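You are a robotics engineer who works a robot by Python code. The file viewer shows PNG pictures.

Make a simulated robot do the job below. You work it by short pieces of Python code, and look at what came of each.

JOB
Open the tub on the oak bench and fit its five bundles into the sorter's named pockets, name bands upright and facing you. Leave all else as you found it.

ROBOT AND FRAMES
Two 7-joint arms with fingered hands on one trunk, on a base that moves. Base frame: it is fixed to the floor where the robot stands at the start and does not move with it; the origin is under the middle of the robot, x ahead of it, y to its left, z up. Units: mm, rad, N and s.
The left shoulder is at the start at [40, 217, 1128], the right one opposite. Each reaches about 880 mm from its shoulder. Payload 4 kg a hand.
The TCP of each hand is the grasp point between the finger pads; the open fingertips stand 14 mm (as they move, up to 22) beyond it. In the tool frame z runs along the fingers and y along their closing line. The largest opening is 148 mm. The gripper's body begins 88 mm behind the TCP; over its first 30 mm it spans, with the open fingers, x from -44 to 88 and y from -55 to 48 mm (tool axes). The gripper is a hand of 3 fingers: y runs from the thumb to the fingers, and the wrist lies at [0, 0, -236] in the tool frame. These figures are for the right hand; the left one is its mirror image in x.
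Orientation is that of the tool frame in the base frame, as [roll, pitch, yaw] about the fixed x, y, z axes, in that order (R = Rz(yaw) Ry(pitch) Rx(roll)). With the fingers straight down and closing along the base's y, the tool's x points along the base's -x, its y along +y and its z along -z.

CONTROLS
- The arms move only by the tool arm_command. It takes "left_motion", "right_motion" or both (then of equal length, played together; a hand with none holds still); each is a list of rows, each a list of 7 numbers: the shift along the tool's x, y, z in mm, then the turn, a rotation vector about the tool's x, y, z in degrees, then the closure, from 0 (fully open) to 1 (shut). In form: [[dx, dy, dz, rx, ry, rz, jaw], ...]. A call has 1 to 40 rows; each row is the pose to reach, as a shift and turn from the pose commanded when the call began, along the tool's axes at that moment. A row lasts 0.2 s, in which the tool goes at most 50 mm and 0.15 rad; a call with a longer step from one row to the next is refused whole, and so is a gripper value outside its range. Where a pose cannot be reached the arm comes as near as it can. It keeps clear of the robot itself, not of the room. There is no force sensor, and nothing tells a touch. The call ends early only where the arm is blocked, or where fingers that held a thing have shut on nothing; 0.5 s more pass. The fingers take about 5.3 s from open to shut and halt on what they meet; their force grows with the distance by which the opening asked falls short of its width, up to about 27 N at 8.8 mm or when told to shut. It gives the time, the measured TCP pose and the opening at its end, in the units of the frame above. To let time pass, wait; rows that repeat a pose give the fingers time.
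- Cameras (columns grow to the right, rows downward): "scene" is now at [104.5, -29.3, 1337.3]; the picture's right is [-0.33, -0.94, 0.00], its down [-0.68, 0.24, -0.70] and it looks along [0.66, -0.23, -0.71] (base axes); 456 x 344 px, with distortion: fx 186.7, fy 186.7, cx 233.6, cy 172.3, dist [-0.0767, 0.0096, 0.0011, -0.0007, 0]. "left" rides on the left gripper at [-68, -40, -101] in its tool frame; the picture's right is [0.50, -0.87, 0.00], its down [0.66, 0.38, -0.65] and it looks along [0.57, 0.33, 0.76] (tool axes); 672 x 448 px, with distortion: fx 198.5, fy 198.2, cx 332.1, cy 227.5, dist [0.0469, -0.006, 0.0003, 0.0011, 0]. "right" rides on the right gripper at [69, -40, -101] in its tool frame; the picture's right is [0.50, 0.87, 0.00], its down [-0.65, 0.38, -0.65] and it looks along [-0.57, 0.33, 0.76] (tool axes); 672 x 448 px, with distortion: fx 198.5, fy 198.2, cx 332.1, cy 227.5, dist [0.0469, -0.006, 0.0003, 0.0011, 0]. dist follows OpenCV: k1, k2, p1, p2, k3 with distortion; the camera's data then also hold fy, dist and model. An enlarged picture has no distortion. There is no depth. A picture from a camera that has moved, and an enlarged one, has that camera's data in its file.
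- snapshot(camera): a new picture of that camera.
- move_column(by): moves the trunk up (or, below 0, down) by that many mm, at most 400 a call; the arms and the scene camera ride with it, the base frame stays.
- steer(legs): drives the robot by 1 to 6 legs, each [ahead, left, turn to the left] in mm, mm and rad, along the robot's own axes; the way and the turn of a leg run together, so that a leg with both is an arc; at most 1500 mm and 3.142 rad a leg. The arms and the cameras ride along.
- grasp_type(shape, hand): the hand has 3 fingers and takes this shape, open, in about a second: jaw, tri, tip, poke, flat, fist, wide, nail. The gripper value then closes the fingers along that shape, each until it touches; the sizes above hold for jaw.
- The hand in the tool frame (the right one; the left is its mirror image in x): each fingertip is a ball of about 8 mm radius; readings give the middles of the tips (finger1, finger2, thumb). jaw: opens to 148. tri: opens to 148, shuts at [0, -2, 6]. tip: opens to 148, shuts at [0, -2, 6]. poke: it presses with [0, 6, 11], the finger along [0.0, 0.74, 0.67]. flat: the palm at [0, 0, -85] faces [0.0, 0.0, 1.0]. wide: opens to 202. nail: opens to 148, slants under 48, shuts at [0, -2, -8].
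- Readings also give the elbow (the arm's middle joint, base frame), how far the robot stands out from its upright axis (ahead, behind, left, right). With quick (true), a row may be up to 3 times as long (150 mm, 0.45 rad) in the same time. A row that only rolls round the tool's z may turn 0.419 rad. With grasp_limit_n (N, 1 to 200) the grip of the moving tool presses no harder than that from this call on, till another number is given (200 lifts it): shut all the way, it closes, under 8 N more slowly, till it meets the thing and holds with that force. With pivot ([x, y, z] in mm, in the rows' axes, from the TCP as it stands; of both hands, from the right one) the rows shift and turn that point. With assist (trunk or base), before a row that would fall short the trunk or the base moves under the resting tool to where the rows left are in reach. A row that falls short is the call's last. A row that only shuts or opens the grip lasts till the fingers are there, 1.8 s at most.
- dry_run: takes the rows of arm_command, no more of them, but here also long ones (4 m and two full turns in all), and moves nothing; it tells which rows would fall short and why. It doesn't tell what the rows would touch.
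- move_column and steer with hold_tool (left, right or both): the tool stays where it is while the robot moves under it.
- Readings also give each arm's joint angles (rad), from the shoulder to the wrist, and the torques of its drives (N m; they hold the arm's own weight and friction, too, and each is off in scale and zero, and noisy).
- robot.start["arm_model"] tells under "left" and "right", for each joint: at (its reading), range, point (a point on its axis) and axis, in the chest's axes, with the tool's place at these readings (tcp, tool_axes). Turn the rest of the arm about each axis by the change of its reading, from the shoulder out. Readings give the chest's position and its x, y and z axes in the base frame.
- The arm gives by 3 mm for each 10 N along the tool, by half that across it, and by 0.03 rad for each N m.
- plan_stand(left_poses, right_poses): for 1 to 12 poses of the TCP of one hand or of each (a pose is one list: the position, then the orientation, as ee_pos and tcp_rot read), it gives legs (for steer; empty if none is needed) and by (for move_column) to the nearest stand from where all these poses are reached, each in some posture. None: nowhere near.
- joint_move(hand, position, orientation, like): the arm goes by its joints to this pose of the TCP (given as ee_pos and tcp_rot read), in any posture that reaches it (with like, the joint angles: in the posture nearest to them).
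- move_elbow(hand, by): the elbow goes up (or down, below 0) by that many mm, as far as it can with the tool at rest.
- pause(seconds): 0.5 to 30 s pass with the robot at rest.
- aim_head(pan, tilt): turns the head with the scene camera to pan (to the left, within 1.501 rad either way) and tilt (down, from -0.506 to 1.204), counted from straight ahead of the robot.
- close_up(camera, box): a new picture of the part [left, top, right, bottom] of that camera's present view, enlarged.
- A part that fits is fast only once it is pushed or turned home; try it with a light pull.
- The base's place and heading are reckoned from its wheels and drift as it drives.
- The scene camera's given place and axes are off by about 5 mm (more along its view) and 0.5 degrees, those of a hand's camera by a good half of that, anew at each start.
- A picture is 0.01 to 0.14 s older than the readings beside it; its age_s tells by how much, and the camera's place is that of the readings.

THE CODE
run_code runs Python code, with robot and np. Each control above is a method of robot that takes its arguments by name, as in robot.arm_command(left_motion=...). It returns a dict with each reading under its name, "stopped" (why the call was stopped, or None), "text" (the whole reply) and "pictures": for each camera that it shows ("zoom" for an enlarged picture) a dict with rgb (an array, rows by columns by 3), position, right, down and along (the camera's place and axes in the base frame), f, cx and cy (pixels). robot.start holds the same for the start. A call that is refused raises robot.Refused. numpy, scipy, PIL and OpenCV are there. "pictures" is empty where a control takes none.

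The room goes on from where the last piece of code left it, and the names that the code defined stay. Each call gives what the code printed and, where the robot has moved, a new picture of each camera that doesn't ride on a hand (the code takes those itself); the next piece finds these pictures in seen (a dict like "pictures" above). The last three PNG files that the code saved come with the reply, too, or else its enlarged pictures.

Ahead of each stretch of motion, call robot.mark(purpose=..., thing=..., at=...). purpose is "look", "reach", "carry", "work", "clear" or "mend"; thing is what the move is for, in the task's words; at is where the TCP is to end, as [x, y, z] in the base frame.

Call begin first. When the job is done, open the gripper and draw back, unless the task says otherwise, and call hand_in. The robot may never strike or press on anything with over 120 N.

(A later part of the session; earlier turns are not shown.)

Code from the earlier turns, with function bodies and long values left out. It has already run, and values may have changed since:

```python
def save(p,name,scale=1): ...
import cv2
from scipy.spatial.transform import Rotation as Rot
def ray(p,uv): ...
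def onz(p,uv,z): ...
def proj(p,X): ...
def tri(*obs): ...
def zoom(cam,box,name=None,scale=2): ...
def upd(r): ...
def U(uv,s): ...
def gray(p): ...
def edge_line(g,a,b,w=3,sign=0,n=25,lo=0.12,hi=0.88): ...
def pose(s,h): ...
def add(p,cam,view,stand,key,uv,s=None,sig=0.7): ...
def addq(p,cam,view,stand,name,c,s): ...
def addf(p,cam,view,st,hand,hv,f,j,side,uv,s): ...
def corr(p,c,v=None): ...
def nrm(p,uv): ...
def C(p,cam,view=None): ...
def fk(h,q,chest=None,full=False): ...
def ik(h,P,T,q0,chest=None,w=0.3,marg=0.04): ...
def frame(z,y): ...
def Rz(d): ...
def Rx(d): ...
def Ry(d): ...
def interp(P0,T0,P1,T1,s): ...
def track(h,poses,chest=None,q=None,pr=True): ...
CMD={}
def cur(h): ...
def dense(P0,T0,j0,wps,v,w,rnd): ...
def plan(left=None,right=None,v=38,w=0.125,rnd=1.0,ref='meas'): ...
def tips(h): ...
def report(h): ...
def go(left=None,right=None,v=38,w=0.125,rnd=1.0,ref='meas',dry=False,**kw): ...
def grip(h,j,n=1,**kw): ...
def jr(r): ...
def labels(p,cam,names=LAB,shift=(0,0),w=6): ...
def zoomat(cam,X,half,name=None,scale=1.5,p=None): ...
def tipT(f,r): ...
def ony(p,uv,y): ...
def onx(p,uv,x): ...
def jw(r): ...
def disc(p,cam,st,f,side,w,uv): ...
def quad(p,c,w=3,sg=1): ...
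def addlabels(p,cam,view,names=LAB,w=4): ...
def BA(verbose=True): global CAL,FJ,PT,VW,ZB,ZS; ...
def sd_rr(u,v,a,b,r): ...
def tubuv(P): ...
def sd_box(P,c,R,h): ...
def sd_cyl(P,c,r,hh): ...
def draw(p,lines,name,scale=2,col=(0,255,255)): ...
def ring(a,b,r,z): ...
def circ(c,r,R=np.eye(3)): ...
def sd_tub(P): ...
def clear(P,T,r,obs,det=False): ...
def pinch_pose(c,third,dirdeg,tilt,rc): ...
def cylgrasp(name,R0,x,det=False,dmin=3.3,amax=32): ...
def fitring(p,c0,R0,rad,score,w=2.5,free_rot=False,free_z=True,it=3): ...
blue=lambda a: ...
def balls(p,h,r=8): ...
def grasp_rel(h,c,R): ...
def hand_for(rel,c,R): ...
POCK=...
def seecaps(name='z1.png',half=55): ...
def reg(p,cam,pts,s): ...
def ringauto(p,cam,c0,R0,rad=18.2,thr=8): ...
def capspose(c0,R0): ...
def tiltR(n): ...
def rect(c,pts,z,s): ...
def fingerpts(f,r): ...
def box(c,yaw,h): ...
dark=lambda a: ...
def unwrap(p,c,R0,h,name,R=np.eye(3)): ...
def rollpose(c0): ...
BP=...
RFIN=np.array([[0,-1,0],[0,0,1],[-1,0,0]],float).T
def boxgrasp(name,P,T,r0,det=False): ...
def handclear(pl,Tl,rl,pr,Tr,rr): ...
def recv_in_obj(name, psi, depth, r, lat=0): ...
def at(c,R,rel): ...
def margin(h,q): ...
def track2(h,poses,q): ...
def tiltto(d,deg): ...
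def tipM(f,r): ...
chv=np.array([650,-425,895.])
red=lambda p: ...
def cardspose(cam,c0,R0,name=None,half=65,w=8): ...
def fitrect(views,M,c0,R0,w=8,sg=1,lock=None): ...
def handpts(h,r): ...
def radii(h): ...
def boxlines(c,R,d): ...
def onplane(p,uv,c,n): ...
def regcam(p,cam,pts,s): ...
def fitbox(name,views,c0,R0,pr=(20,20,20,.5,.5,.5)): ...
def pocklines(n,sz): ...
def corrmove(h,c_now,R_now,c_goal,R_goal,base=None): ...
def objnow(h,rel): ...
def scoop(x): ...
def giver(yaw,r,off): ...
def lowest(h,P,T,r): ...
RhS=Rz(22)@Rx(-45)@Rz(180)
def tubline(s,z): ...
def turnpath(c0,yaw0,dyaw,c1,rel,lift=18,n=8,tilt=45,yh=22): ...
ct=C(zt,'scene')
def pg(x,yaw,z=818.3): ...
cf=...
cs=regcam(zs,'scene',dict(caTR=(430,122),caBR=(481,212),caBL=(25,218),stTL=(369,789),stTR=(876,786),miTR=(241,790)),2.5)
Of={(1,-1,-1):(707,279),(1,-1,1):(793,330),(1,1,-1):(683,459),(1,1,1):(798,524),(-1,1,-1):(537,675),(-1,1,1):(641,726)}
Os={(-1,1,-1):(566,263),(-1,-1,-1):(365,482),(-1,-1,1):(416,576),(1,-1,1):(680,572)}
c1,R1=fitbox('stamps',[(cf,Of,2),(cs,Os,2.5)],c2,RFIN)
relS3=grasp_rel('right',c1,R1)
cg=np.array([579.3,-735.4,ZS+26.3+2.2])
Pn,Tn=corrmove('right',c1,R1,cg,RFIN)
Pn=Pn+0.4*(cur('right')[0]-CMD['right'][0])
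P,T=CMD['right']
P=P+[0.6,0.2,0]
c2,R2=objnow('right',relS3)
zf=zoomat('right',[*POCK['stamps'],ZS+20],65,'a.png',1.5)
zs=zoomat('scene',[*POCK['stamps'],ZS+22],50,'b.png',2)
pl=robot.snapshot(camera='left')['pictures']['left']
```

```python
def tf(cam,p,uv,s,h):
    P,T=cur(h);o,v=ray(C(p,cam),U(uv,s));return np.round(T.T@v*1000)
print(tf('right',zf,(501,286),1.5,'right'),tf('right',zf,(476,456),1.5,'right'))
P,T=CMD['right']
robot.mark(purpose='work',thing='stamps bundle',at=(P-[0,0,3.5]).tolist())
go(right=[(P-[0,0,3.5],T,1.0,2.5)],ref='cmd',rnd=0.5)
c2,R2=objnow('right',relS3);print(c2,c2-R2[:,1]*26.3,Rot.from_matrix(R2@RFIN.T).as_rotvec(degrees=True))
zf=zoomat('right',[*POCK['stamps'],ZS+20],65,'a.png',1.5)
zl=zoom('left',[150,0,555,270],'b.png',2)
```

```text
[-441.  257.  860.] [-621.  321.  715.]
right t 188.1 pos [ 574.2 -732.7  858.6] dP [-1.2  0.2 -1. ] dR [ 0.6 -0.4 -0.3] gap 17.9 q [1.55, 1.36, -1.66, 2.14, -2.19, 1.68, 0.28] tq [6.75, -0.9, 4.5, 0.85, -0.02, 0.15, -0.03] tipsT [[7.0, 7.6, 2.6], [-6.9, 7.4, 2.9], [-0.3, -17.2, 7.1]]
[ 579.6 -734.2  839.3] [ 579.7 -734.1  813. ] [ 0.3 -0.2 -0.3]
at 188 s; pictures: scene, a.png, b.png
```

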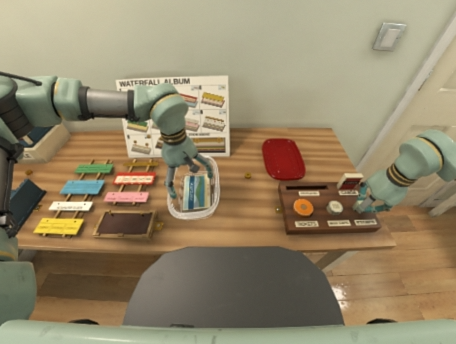

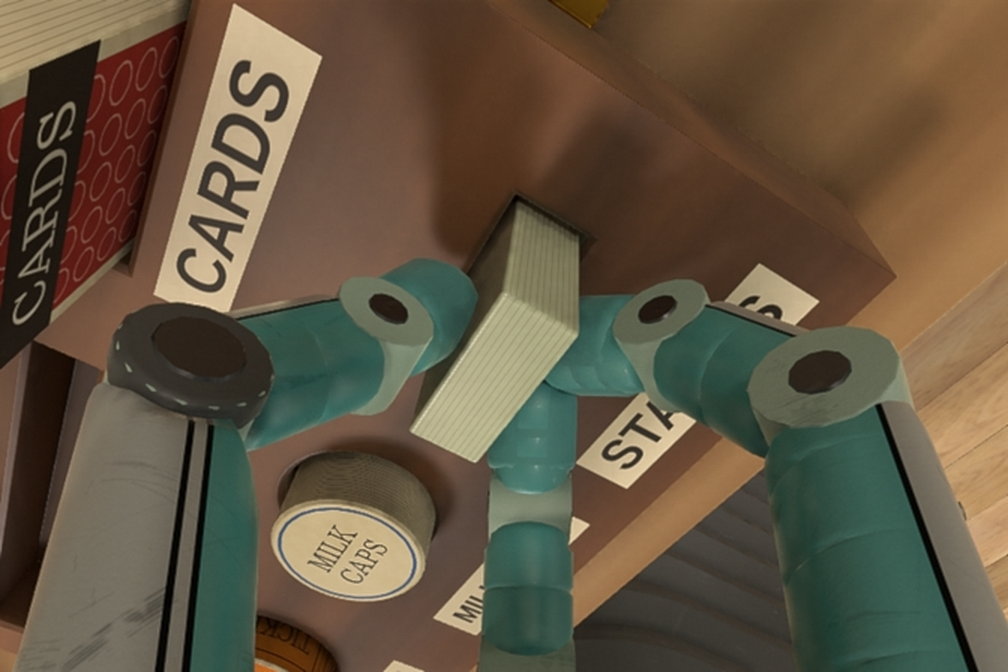

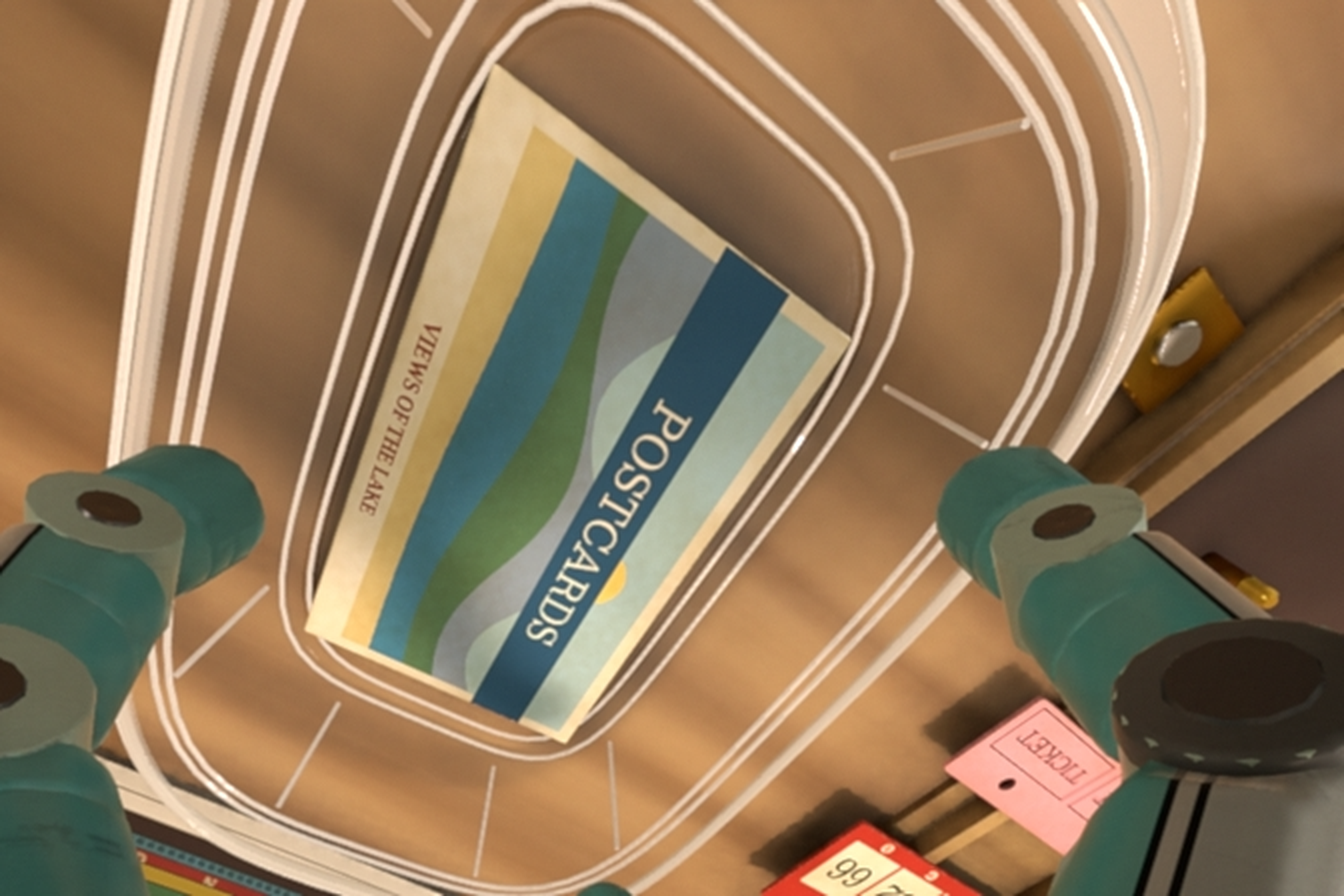

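```python
relR=recv_in_obj('post',30,30,19);Pr,Tr=at(chv,RhS,relR);PwP=Pr-Tr[:,2]*105
robot.mark(purpose='clear',thing='stamps bundle',at=PwP.tolist())
grip('right',jr(28),2);print(radii('right'))
if min(radii('right').values())>24:
    Pc,Tc=cur('right')
    go(right=[(Pc+[0,0,50],Tc,jr(28),25),(Pc+[10,70,105],interp(Pc,Tc,PwP,Tr,0.3)[1],jr(28)),(PwP,Tr,jr(30))])
cl=C(zl,'left')
for a,b in [((565,745),(459,317)),((304,630),(755,291)),((495,63),(770,693)),((851,339),(429,728))]: print(tri((cl,U(a,2)),(ct,U(b,2.5))),onz(cl,U(a,2),814.5))
print('ribs')
for a,b in [((610,742),(411,345)),((616,850),(361,236)),((493,766),(519,258)),((338,704),(705,241)),((267,587),(807,311)),((885,388),(372,736)),((987,446),(312,661))]:
    X,e=tri((cl,U(a,2)),(ct,U(b,2.5)));print(X,e,np.round(np.ravel(tubuv(X[None])),1))
zs=zoomat('scene',[620,-680,ZS+20],100,'b.png',2.5)
```

```text
right t 189.3 pos [ 574.6 -733.7  856.2] dP [-0.8 -0.8 -3.4] dR [ 0.6 -0.2 -0.5] gap 41.5 q [1.54, 1.36, -1.66, 2.14, -2.19, 1.68, 0.28] tq [9.22, -2.23, 5.97, 0.51, 0.0, -0.04, -0.05] tipsT [[24.6, 14.5, 6.3], [-23.9, 13.9, 5.7], [1.1, -29.0, 6.6]]
{'A': 28.554224933097192, 'B': 27.648007150448084, 'T': 29.0}
right t 194.5 pos [ 683.4 -511.   976.5] dP [-1.8  1.  -2.2] dR [-0.3  0.   0.2] gap 43.8 q [1.38, 0.78, -1.16, 1.46, -1.62, 1.93, 2.33] tq [16.16, -0.19, 6.45, 1.59, 0.75, 0.17, 0.03] tipsT [[25.7, 14.4, 6.6], [-26.2, 15.6, 5.7], [1.1, -29.0, 6.6]]
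(array([ 732.7, -167.4,  813.3]), [0.1, 0.1]) [ 731.7 -168.   814.5]
(array([ 741.8, -255.7,  813. ]), [0.3, 0.3]) [ 740.3 -255.5  814.5]
(array([ 603. , -270.3,  812.6]), [0.3, 0.3]) [ 602.8 -269.8  814.5]
(array([ 593.5, -182.6,  812.9]), [0.0, 0.0]) [ 593.6 -183.2  814.5]
ribs
[ 726.2 -153.   807.9] [0.2, 0.2] [66.8 57.7]
[ 731.4 -147.1  851.1] [0.3, 0.3] [72.6 63.1]
[ 763.1 -179.5  805.2] [0.2, 0.2] [100.8  27.5]
[ 772.9 -236.2  801.4] [0.2, 0.2] [104.5 -29.9]
[ 741.6 -270.6  803.3] [0.4, 0.4] [ 69.9 -60.8]
[ 595.3 -165.6  806. ] [0.2, 0.2] [-64.7  58.9]
[ 591.2 -161.5  851.2] [0.9, 0.9] [-68.3  63.4]
at 195 s; pictures: scene, b.png
```

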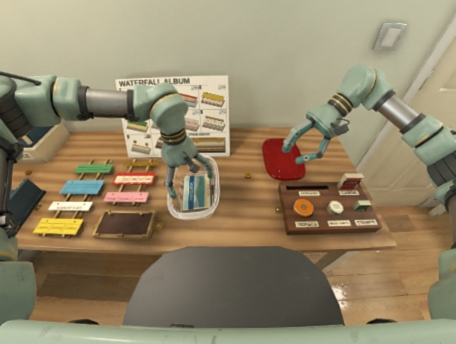

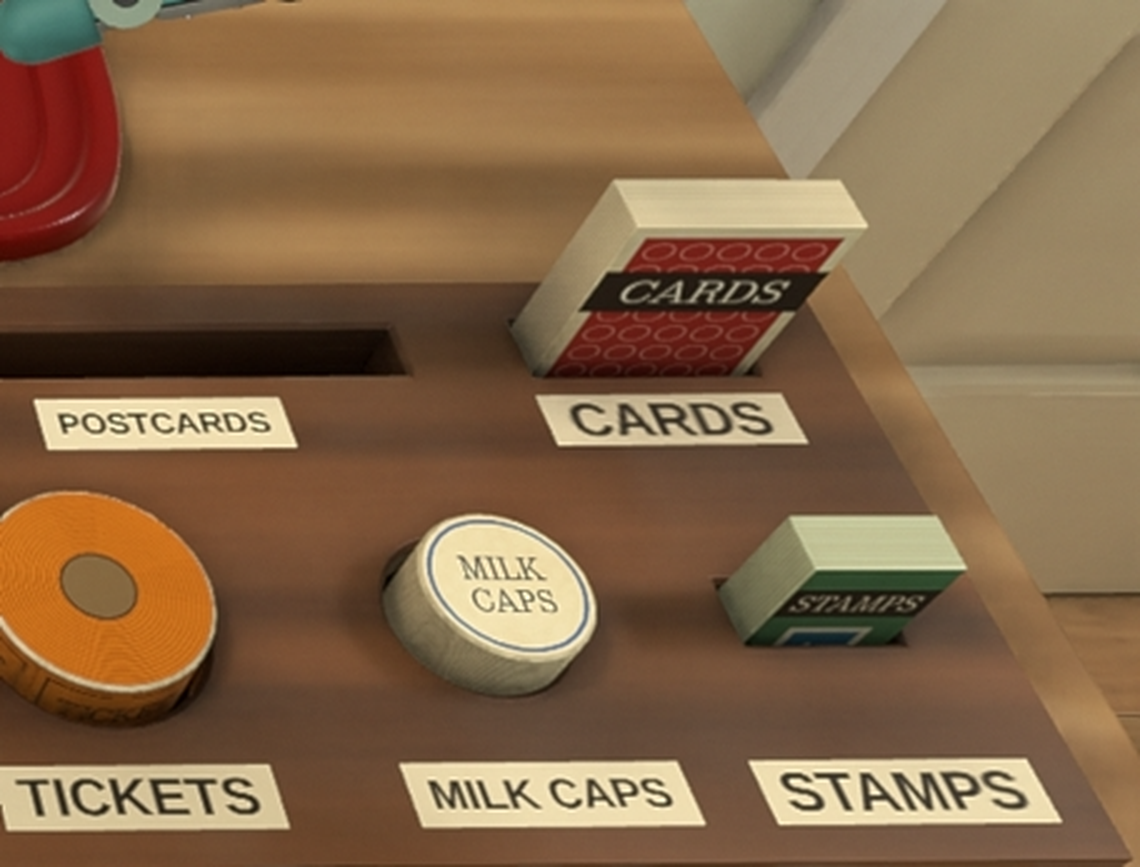

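```python
BP['post']=(np.array([667.7,-219.0,806.7]),Rz(6.15));cP,RP=BP['post']
zfull=zoom('left',[120,0,570,300]);cfu=C(zfull,'left')
def orthoP(cam,z,name=None,res=0.2):
    us=np.arange(125,-125,-res);vs=np.arange(85,-85,-res);V,Uu=np.meshgrid(vs,us)
    P=np.stack([Uu,V,0*V],-1).reshape(-1,3)@RP.T+[cP[0],cP[1],z];uv=proj(cam,P).reshape(V.shape+(2,)).astype(np.float32)
    return cv2.remap(cam['rgb'],uv[...,0],uv[...,1],cv2.INTER_CUBIC),us,vs
from scipy.signal import find_peaks
from scipy.ndimage import gaussian_filter1d
for nm,cam in (('left',cfu),('scene',ct)):
  for z in (805,854):
    im,us,vs=orthoP(cam,z);g=im[...,2].astype(float);print(nm,z)
    for u in (-70,-60,-45,-20,0,20,45,60,70):
        i=np.argmin(abs(us-u));p=gaussian_filter1d(g[i-3:i+4].mean(0),2);k,_=find_peaks(p,prominence=25)
        print('  ',u,[round(float(vs[j]),1) for j in k if (52 if z<820 else 58)<abs(vs[j])<(68 if z<820 else 76)])
```

```text
left 805
   -70 [56.0, -53.4]
   -60 [57.8, -55.4]
   -45 [58.8, -56.6]
   -20 [59.0, -57.2]
   0 [58.8, -57.4]
   20 [58.6, -57.6]
   45 [57.8, -57.2]
   60 [56.0, -55.8]
   70 [62.0, 53.6, -53.4, -60.2]
left 854
   -70 [65.8]
   -60 [-64.0]
   -45 [72.8, 69.0, -65.6, -69.0]
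   -20 [73.4, 69.6, -66.4, -70.0]
   0 [73.4, 69.4, -66.8, -70.2]
   20 [73.0, 69.2]
   45 [72.0, 68.2]
   60 [70.4, 66.6, 58.2, -59.8, -65.0, -67.8]
   70 [68.4, 64.6, -63.0, -66.6]
scene 805
   -70 [67.6, 57.6, -58.6]
   -60 [65.6, 59.0, -64.2]
   -45 [59.8, 52.4, -61.0]
   -20 [59.8, 52.6, -52.4, -59.2, -63.2, -66.4]
   0 [59.8, 52.4, -52.6, -59.4, -64.6]
   20 [59.6, 52.2, -52.6, -59.6, -65.0]
   45 [58.6, -52.0, -59.0, -65.4]
   60 [57.0, -57.6, -65.6]
   70 [61.0, 54.6, -55.4, -59.0, -65.6]
scene 854
   -70 [69.2, 66.2, -65.4, -72.6]
   -60 [71.2, 68.0, -61.6, -64.6, -67.4, -74.6]
   -45 [72.6, 69.4, -61.8, -66.2, -69.4]
   -20 [73.4, 70.0, -62.0, -67.0, -70.4]
   0 [73.2, 69.8, -61.8, -67.2, -70.6]
   20 [73.0, 69.6, -60.2, -67.4, -70.8]
   45 [72.0, 68.6, -62.6, -67.0, -70.4]
   60 [70.6, 67.2, 60.4]
   70 [68.6, 65.4]
at 195 s; pictures: 490_zoom.png
```

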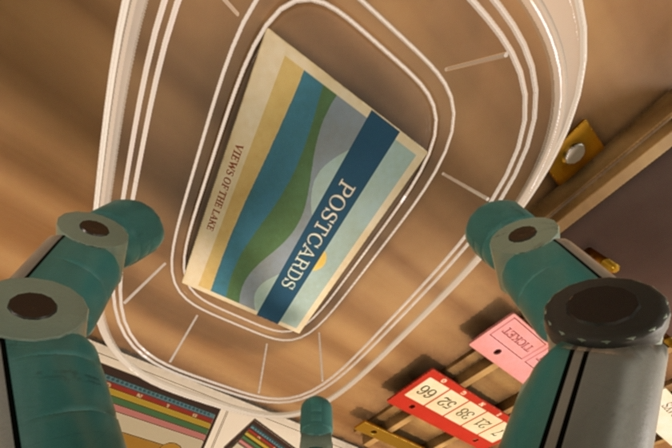

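```python
Pp,Tp,_=pg([70.5,-1,18.3],-120,816.8)
robot.mark(purpose='reach',thing='postcards bundle',at=Pp.tolist())
go(left=[(Pp+[0.4,0.5,45],Tp,jr(68.9),18),(Pp+[0.4,0.5,18],Tp,jr(68.9),10)],ref='cmd')
print((tips('left')-cP)@RP,radii('left'))
pl=robot.snapshot(camera='left')['pictures']['left'];zl=zoom('left',[130,0,535,270],'a.png',2);zt2=zoomat('scene',[660,-215,840],95,'b.png',2.5);zr=zoomat('right',[668,-230,830],80,'c.png',2)
```

```text
left t 196.3 pos [ 666.1 -202.5  834. ] dP [ 1.  -2.1 -0.8] dR [0.1 0.2 0.3] gap 121.0 q [1.74, 0.55, -2.0, 1.86, -1.94, 1.43, -2.69] tq [17.13, -1.71, 5.34, -2.24, -0.12, 0.02, 0.04] tipsT [[-58.2, 33.4, 5.5], [60.5, 34.1, 5.8], [-0.4, -69.6, 6.5]]
[[  0.4 -50.5  21.7]
 [ 59.7  52.3  21.4]
 [-60.5  50.7  21.1]] {'A': 69.44453692895854, 'B': 67.10267850025433, 'T': 69.6}
at 196 s; pictures: scene, a.png, b.png, c.png
```

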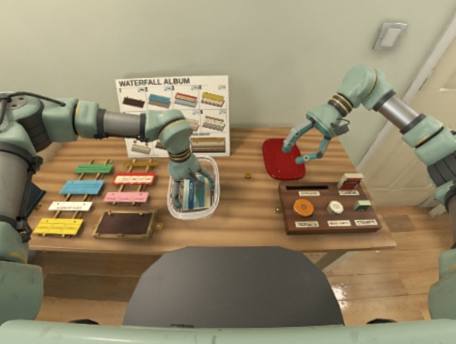

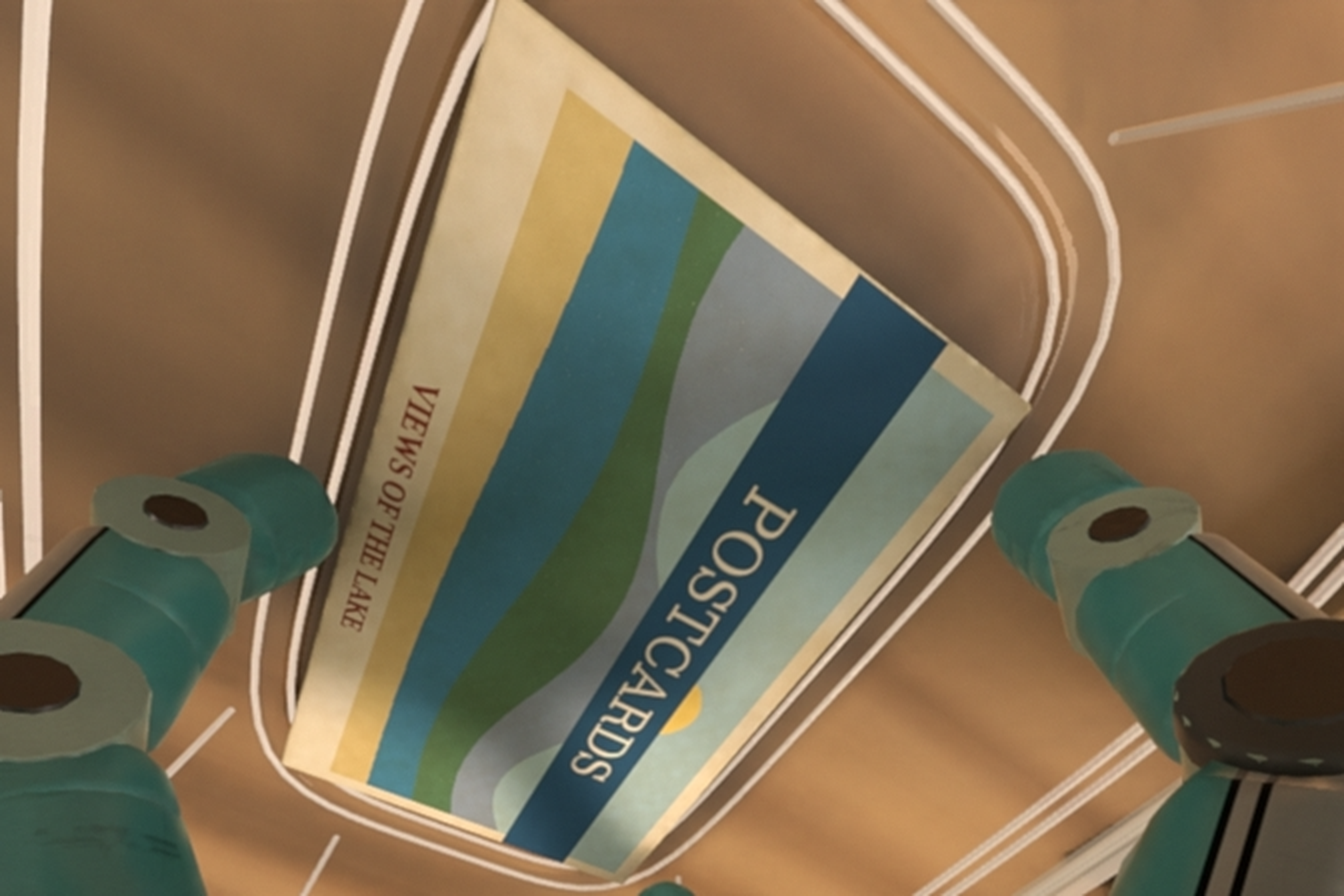

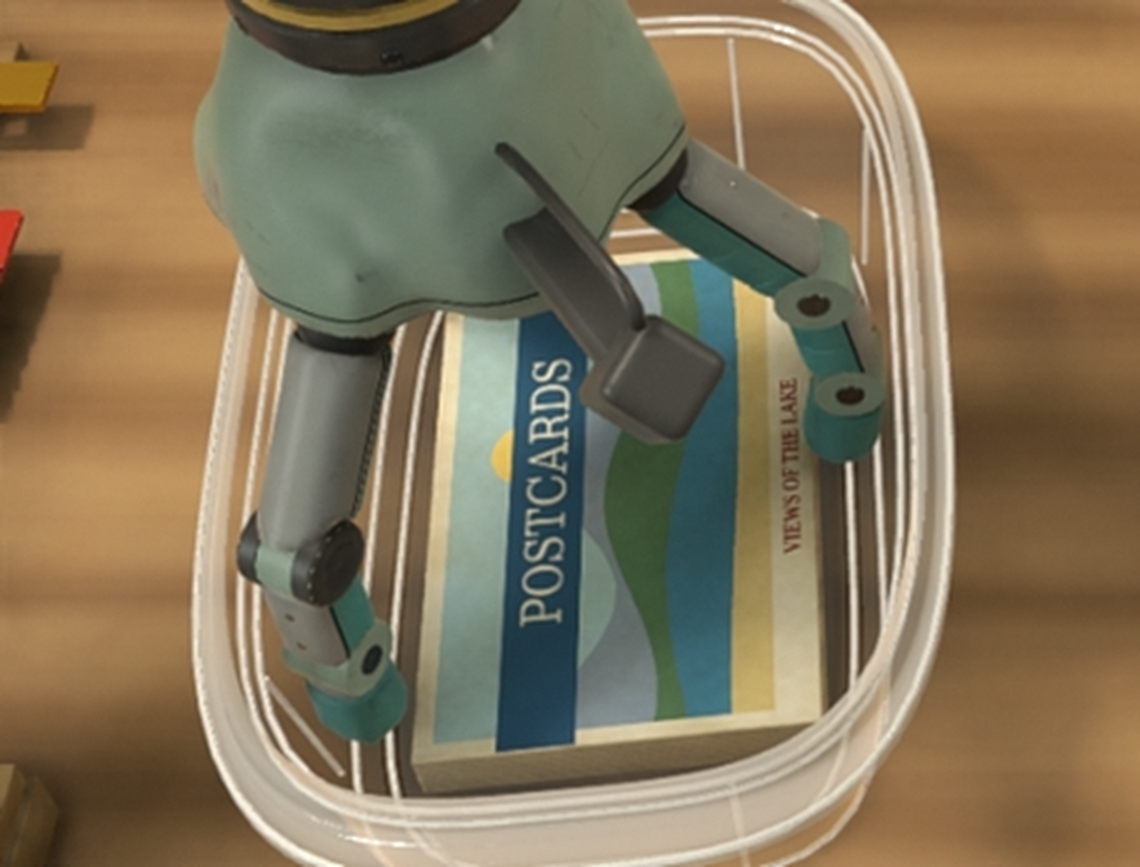

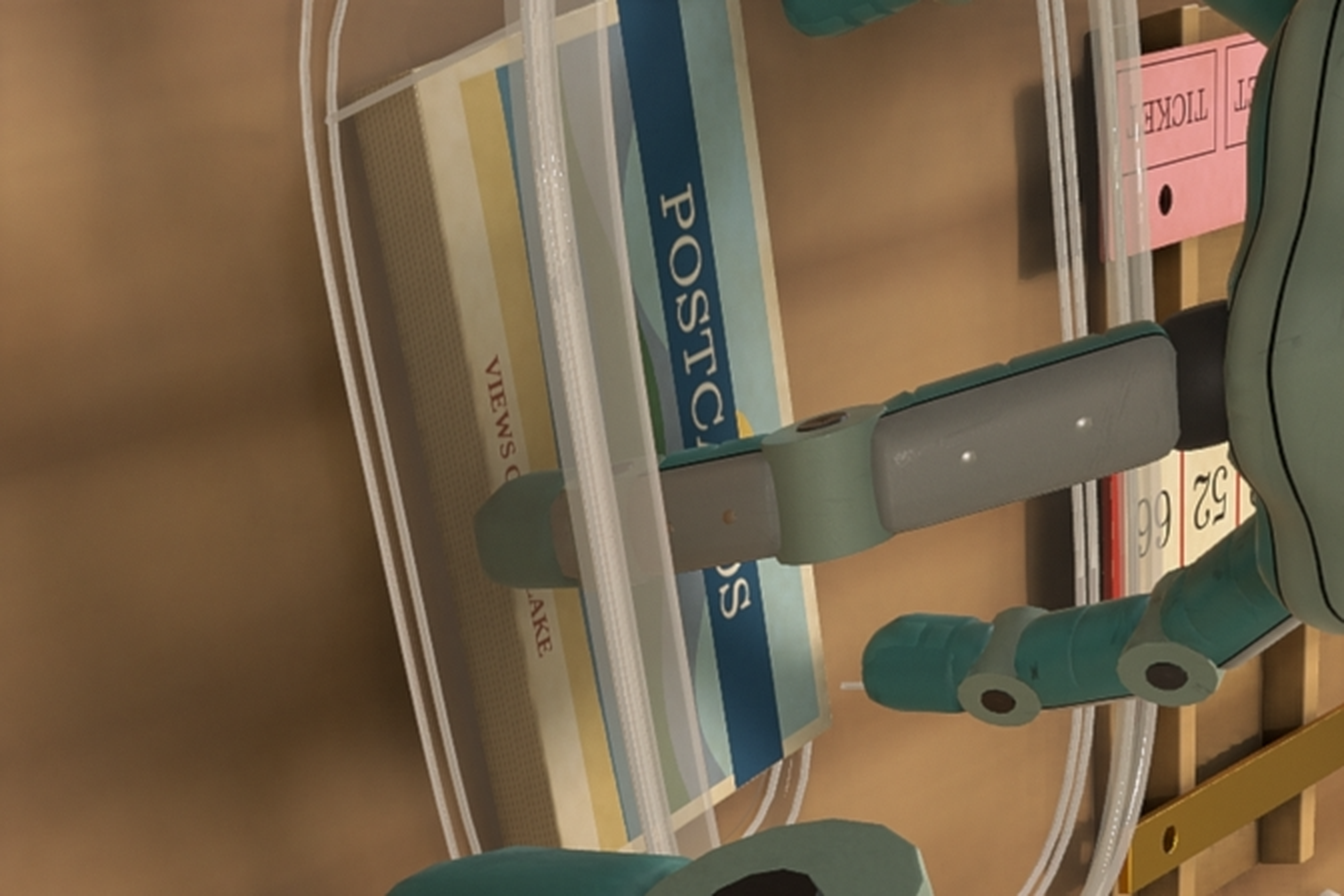

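```python
c2=C(zt2,'scene');cl=C(zl,'left')
def onu(cam,uv,s,u):
    o,v=ray(cam,U(uv,s));o=(o-cP)@RP;v=v@RP;X=o+v*(u-o[0])/v[0];return np.round([X[1],X[2]+cP[2]],1).tolist()
print('B',[onu(c2,p,2.5,0.4) for p in [(805,420),(806,400),(880,430),(887,400),(882,340)]])
print('T',[onu(c2,p,2.5,-61.5) for p in [(408,690),(403,715),(305,690),(283,655),(392,650),(238,550)]])
print('edges',[np.round((onz(c2,U(p,2.5),813)-cP)@RP,1).tolist() for p in [(411,761),(822,719),(816,500),(443,320)]])
print('edges L',[np.round((onz(cl,U(p,2),813)-cP)@RP,1).tolist() for p in [(284,765),(622,883),(1033,407),(497,0)]])
print('B L',[onu(cl,p,2,0.4) for p in [(339,520),(300,578)]],'T L',[onu(cl,p,2,-61) for p in [(992,510),(1000,485)]])
print('rings',[np.round((onz(cl,U(p,2),800)-cP)@RP,1).tolist() for p in [(340,250),(900,608)]],[np.round((onz(cl,U(p,2),854)-cP)@RP,1).tolist() for p in [(33,300),(1000,832)]])
```

```text
B [[-44.5, 829.5], [-45.5, 837.0], [-61.3, 823.0], [-63.8, 834.1], [-64.5, 856.3]]
T [[42.1, 829.4], [45.2, 819.7], [62.8, 833.5], [63.9, 847.6], [42.0, 845.4], [63.1, 886.4]]
edges [[-69.1, 44.4, 6.3], [-69.2, -44.5, 6.3], [-10.6, -45.0, 6.3], [54.4, 44.8, 6.3]]
edges L [[68.6, -43.6, 6.3], [68.2, 43.6, 6.3], [-70.4, 44.8, 6.3], [-69.3, -43.8, 6.3]]
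B L [[-44.7, 817.4], [-43.3, 837.0]] T L [[18.8, 867.0], [34.5, 838.6]]
rings [[-32.7, -58.1, -6.7], [-29.2, 59.0, -6.7]] [[-28.9, -65.9, 47.3], [-22.2, 69.0, 47.3]]
at 196 s; pictures: none, as the robot has not moved
```

```python
P,T=CMD['left'];T2=Rz(-0.6)@T;P2=P+RP@[-0.6,0.9,0];P2[2]=819.3
go(left=[(P2+[0,0,11],T2,None,4),(P2,T2,None,3)],ref='cmd',rnd=0.6)
print((tips('left')-cP)@RP,radii('left'))
zl=zoom('left',[130,0,535,270],'a.png',2);zt2=zoomat('scene',[660,-215,840],95,'b.png',2.5);zr=zoomat('right',[668,-230,830],80,'c.png',2)
```

```text
left t 198.2 pos [ 666.  -200.8  823. ] dP [ 1.5 -1.2  3.7] dR [-0.5 -0.3  0.1] gap 121.9 q [1.71, 0.55, -2.0, 1.86, -1.96, 1.4, -2.69] tq [13.94, -0.57, 3.7, -1.51, -0.11, 0.16, 0.05] tipsT [[-58.2, 33.4, 5.5], [59.1, 33.9, 6.3], [0.3, -68.0, 5.3]]
[[ -0.5 -48.9  11.4]
 [ 59.5  51.9   9.9]
 [-58.2  53.   10.5]] {'A': 68.13210136366033, 'B': 67.10267850025433, 'T': 68.0}
at 198 s; pictures: scene, a.png, b.png, c.png
```

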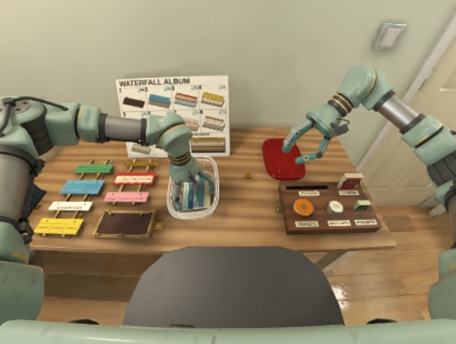

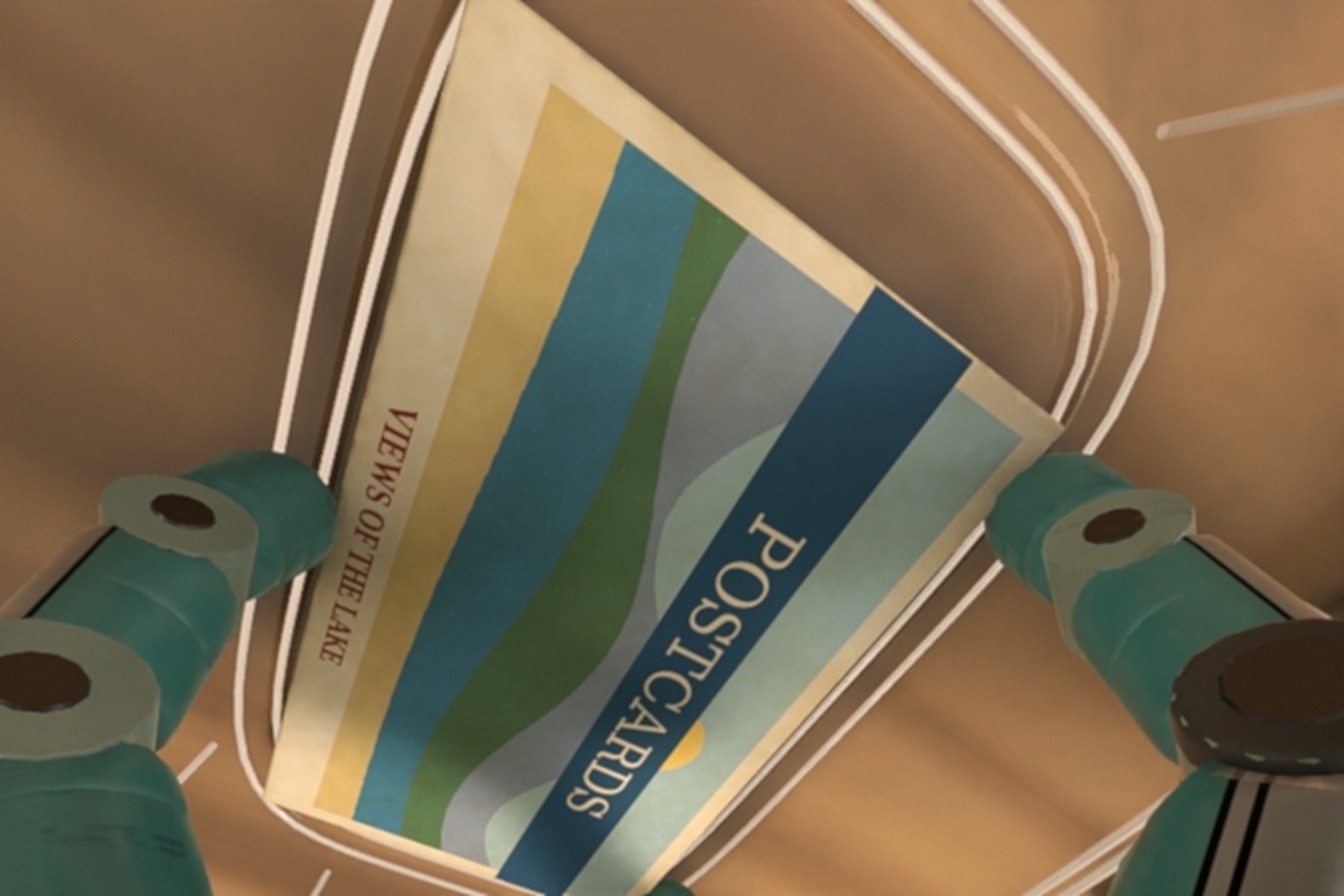

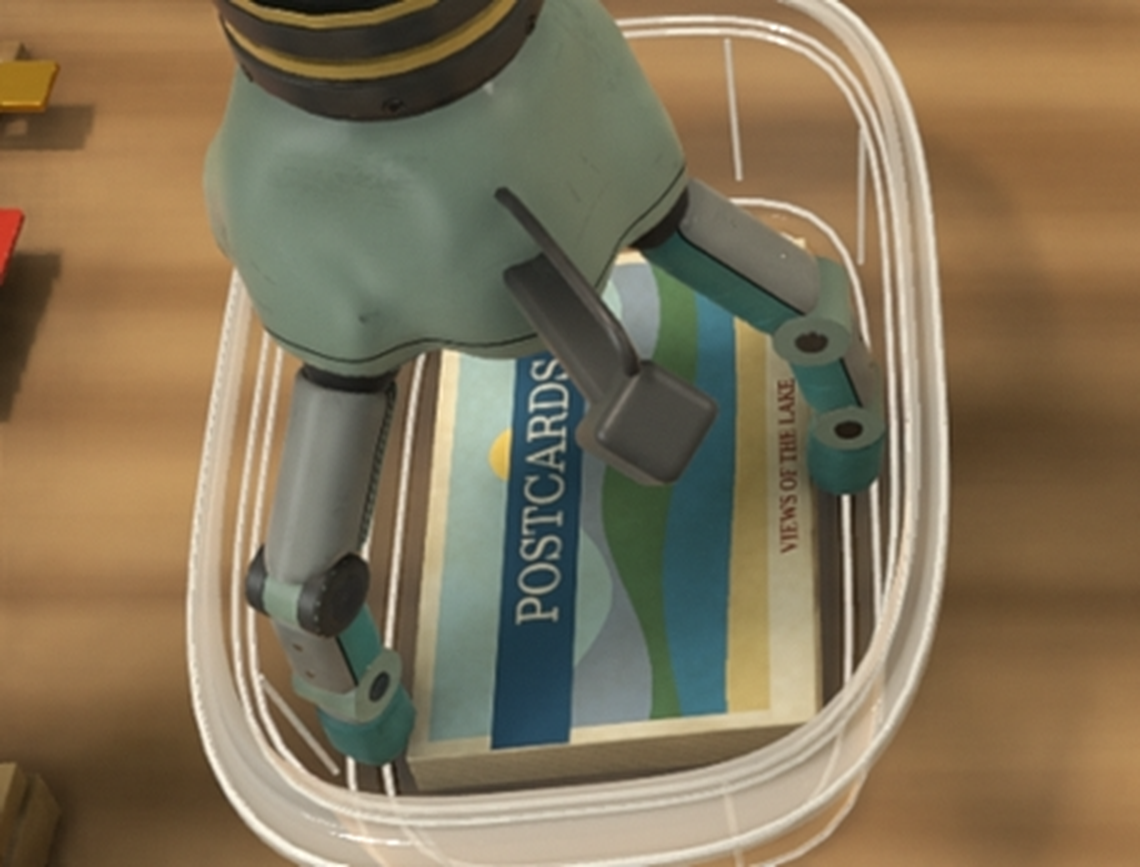

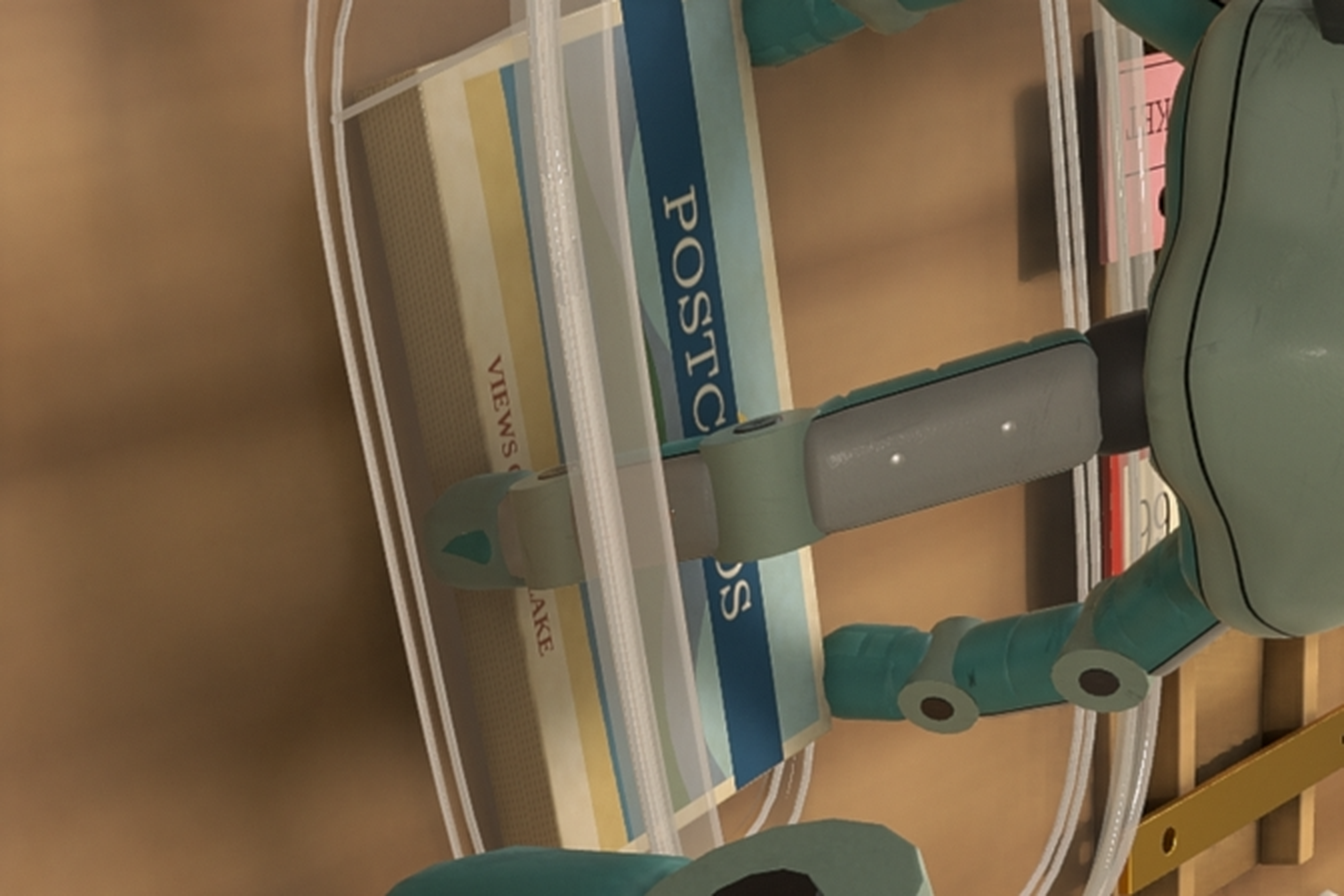

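```python
P,T=CMD['left']
go(left=[(P-[0,0,1],T,jr(67.3),1),(P-[0,0,5.5],T,jr(67.3),2)],ref='cmd',rnd=0.5,grasp_limit_n=20)
print((tips('left')-cP)@RP,radii('left'))
zl=zoom('left',[130,30,535,300],'a.png',2);zt2=zoomat('scene',[660,-215,840],95,'b.png',2.5);zr=zoomat('right',[668,-230,830],80,'c.png',2)
```

```text
left t 199.9 pos [ 665.4 -199.2  817.6] dP [0.9 0.4 3.8] dR [-0.7 -0.4  0.1] gap 116.4 q [1.7, 0.56, -2.0, 1.86, -1.96, 1.39, -2.68] tq [13.09, -0.71, 3.68, -1.94, -0.14, -0.05, 0.05] tipsT [[-58.2, 33.4, 5.5], [55.2, 31.3, 6.1], [-0.2, -65.6, 6.3]]
[[ -0.9 -47.2   6.3]
 [ 54.9  51.5   4.7]
 [-56.7  53.    3.8]] {'A': 63.45460228890102, 'B': 67.10267850025433, 'T': 65.6}
at 200 s; pictures: scene, a.png, b.png, c.png
```

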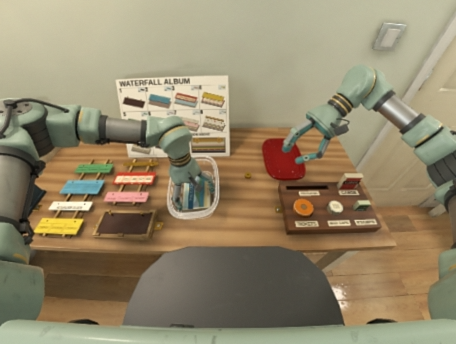

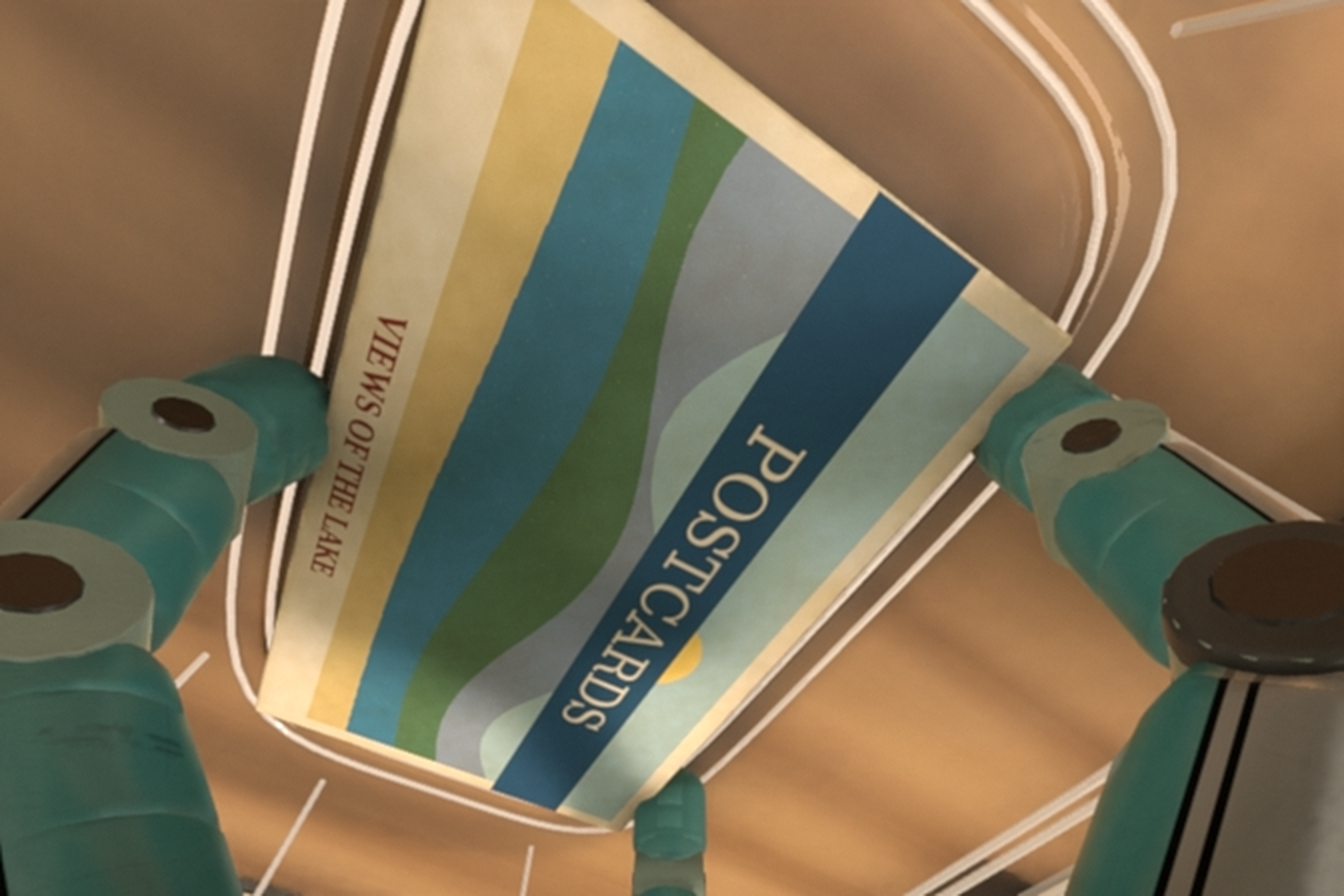

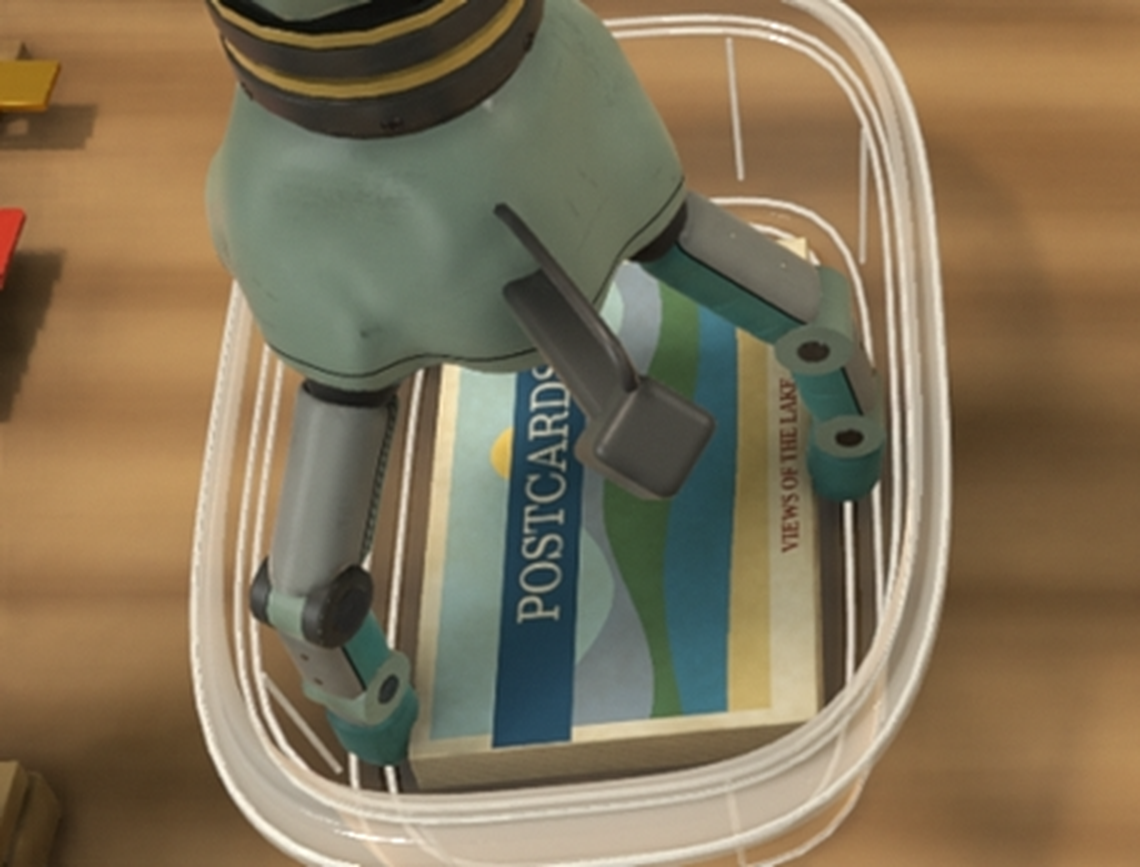

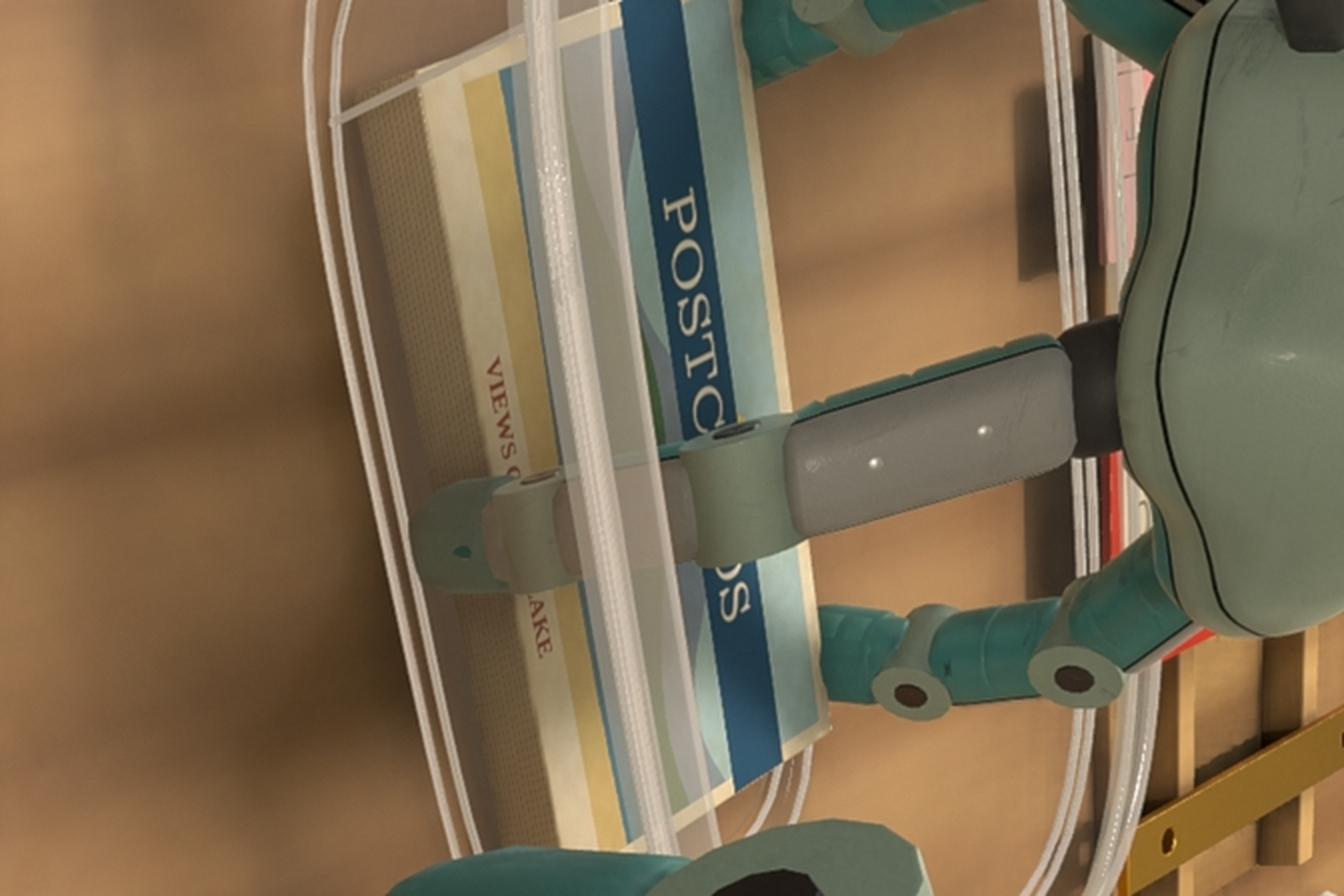

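```python
def onv(cam,uv,s,v0):
    o,v=ray(cam,U(uv,s));o=(o-cP)@RP;v=v@RP;X=o+v*(v0-o[1])/v[1];return np.round([X[0],X[2]+cP[2]],1).tolist()
cr=C(zr,'right');print('B bottom',onv(cr,(408,535),2,-51),'post edge top/bottom',onv(cr,(490,480),2,-43.4),onv(cr,(437,480),2,-43.4))
grip('left',1.0,2,grasp_limit_n=16)
print((tips('left')-cP)@RP,radii('left'))
zl=zoom('left',[130,30,535,300],'a.png',2);zt2=zoomat('scene',[660,-215,840],95,'b.png',2.5);zr=zoomat('right',[668,-230,830],80,'c.png',2)
```

```text
B bottom [-2.6, 800.9] post edge top/bottom [-7.9, 814.7] [-9.4, 803.2]
left t 201.1 pos [ 666.1 -200.6  818. ] dP [ 1.6 -1.   4.2] dR [-0.2 -0.5 -0.1] gap 105.7 q [1.71, 0.55, -2.0, 1.85, -1.97, 1.4, -2.68] tq [13.62, -1.65, 3.87, -0.93, 0.22, -0.16, 0.2] tipsT [[-60.2, 34.7, 5.0], [48.9, 24.1, 5.8], [-0.2, -57.9, 5.9]]
[[ -0.5 -51.    6.6]
 [ 46.1  48.2   5.7]
 [-49.4  47.8   4.8]] {'A': 54.39864224505905, 'B': 69.48472930782322, 'T': 57.9}
at 201 s; pictures: scene, a.png, b.png, c.png
```

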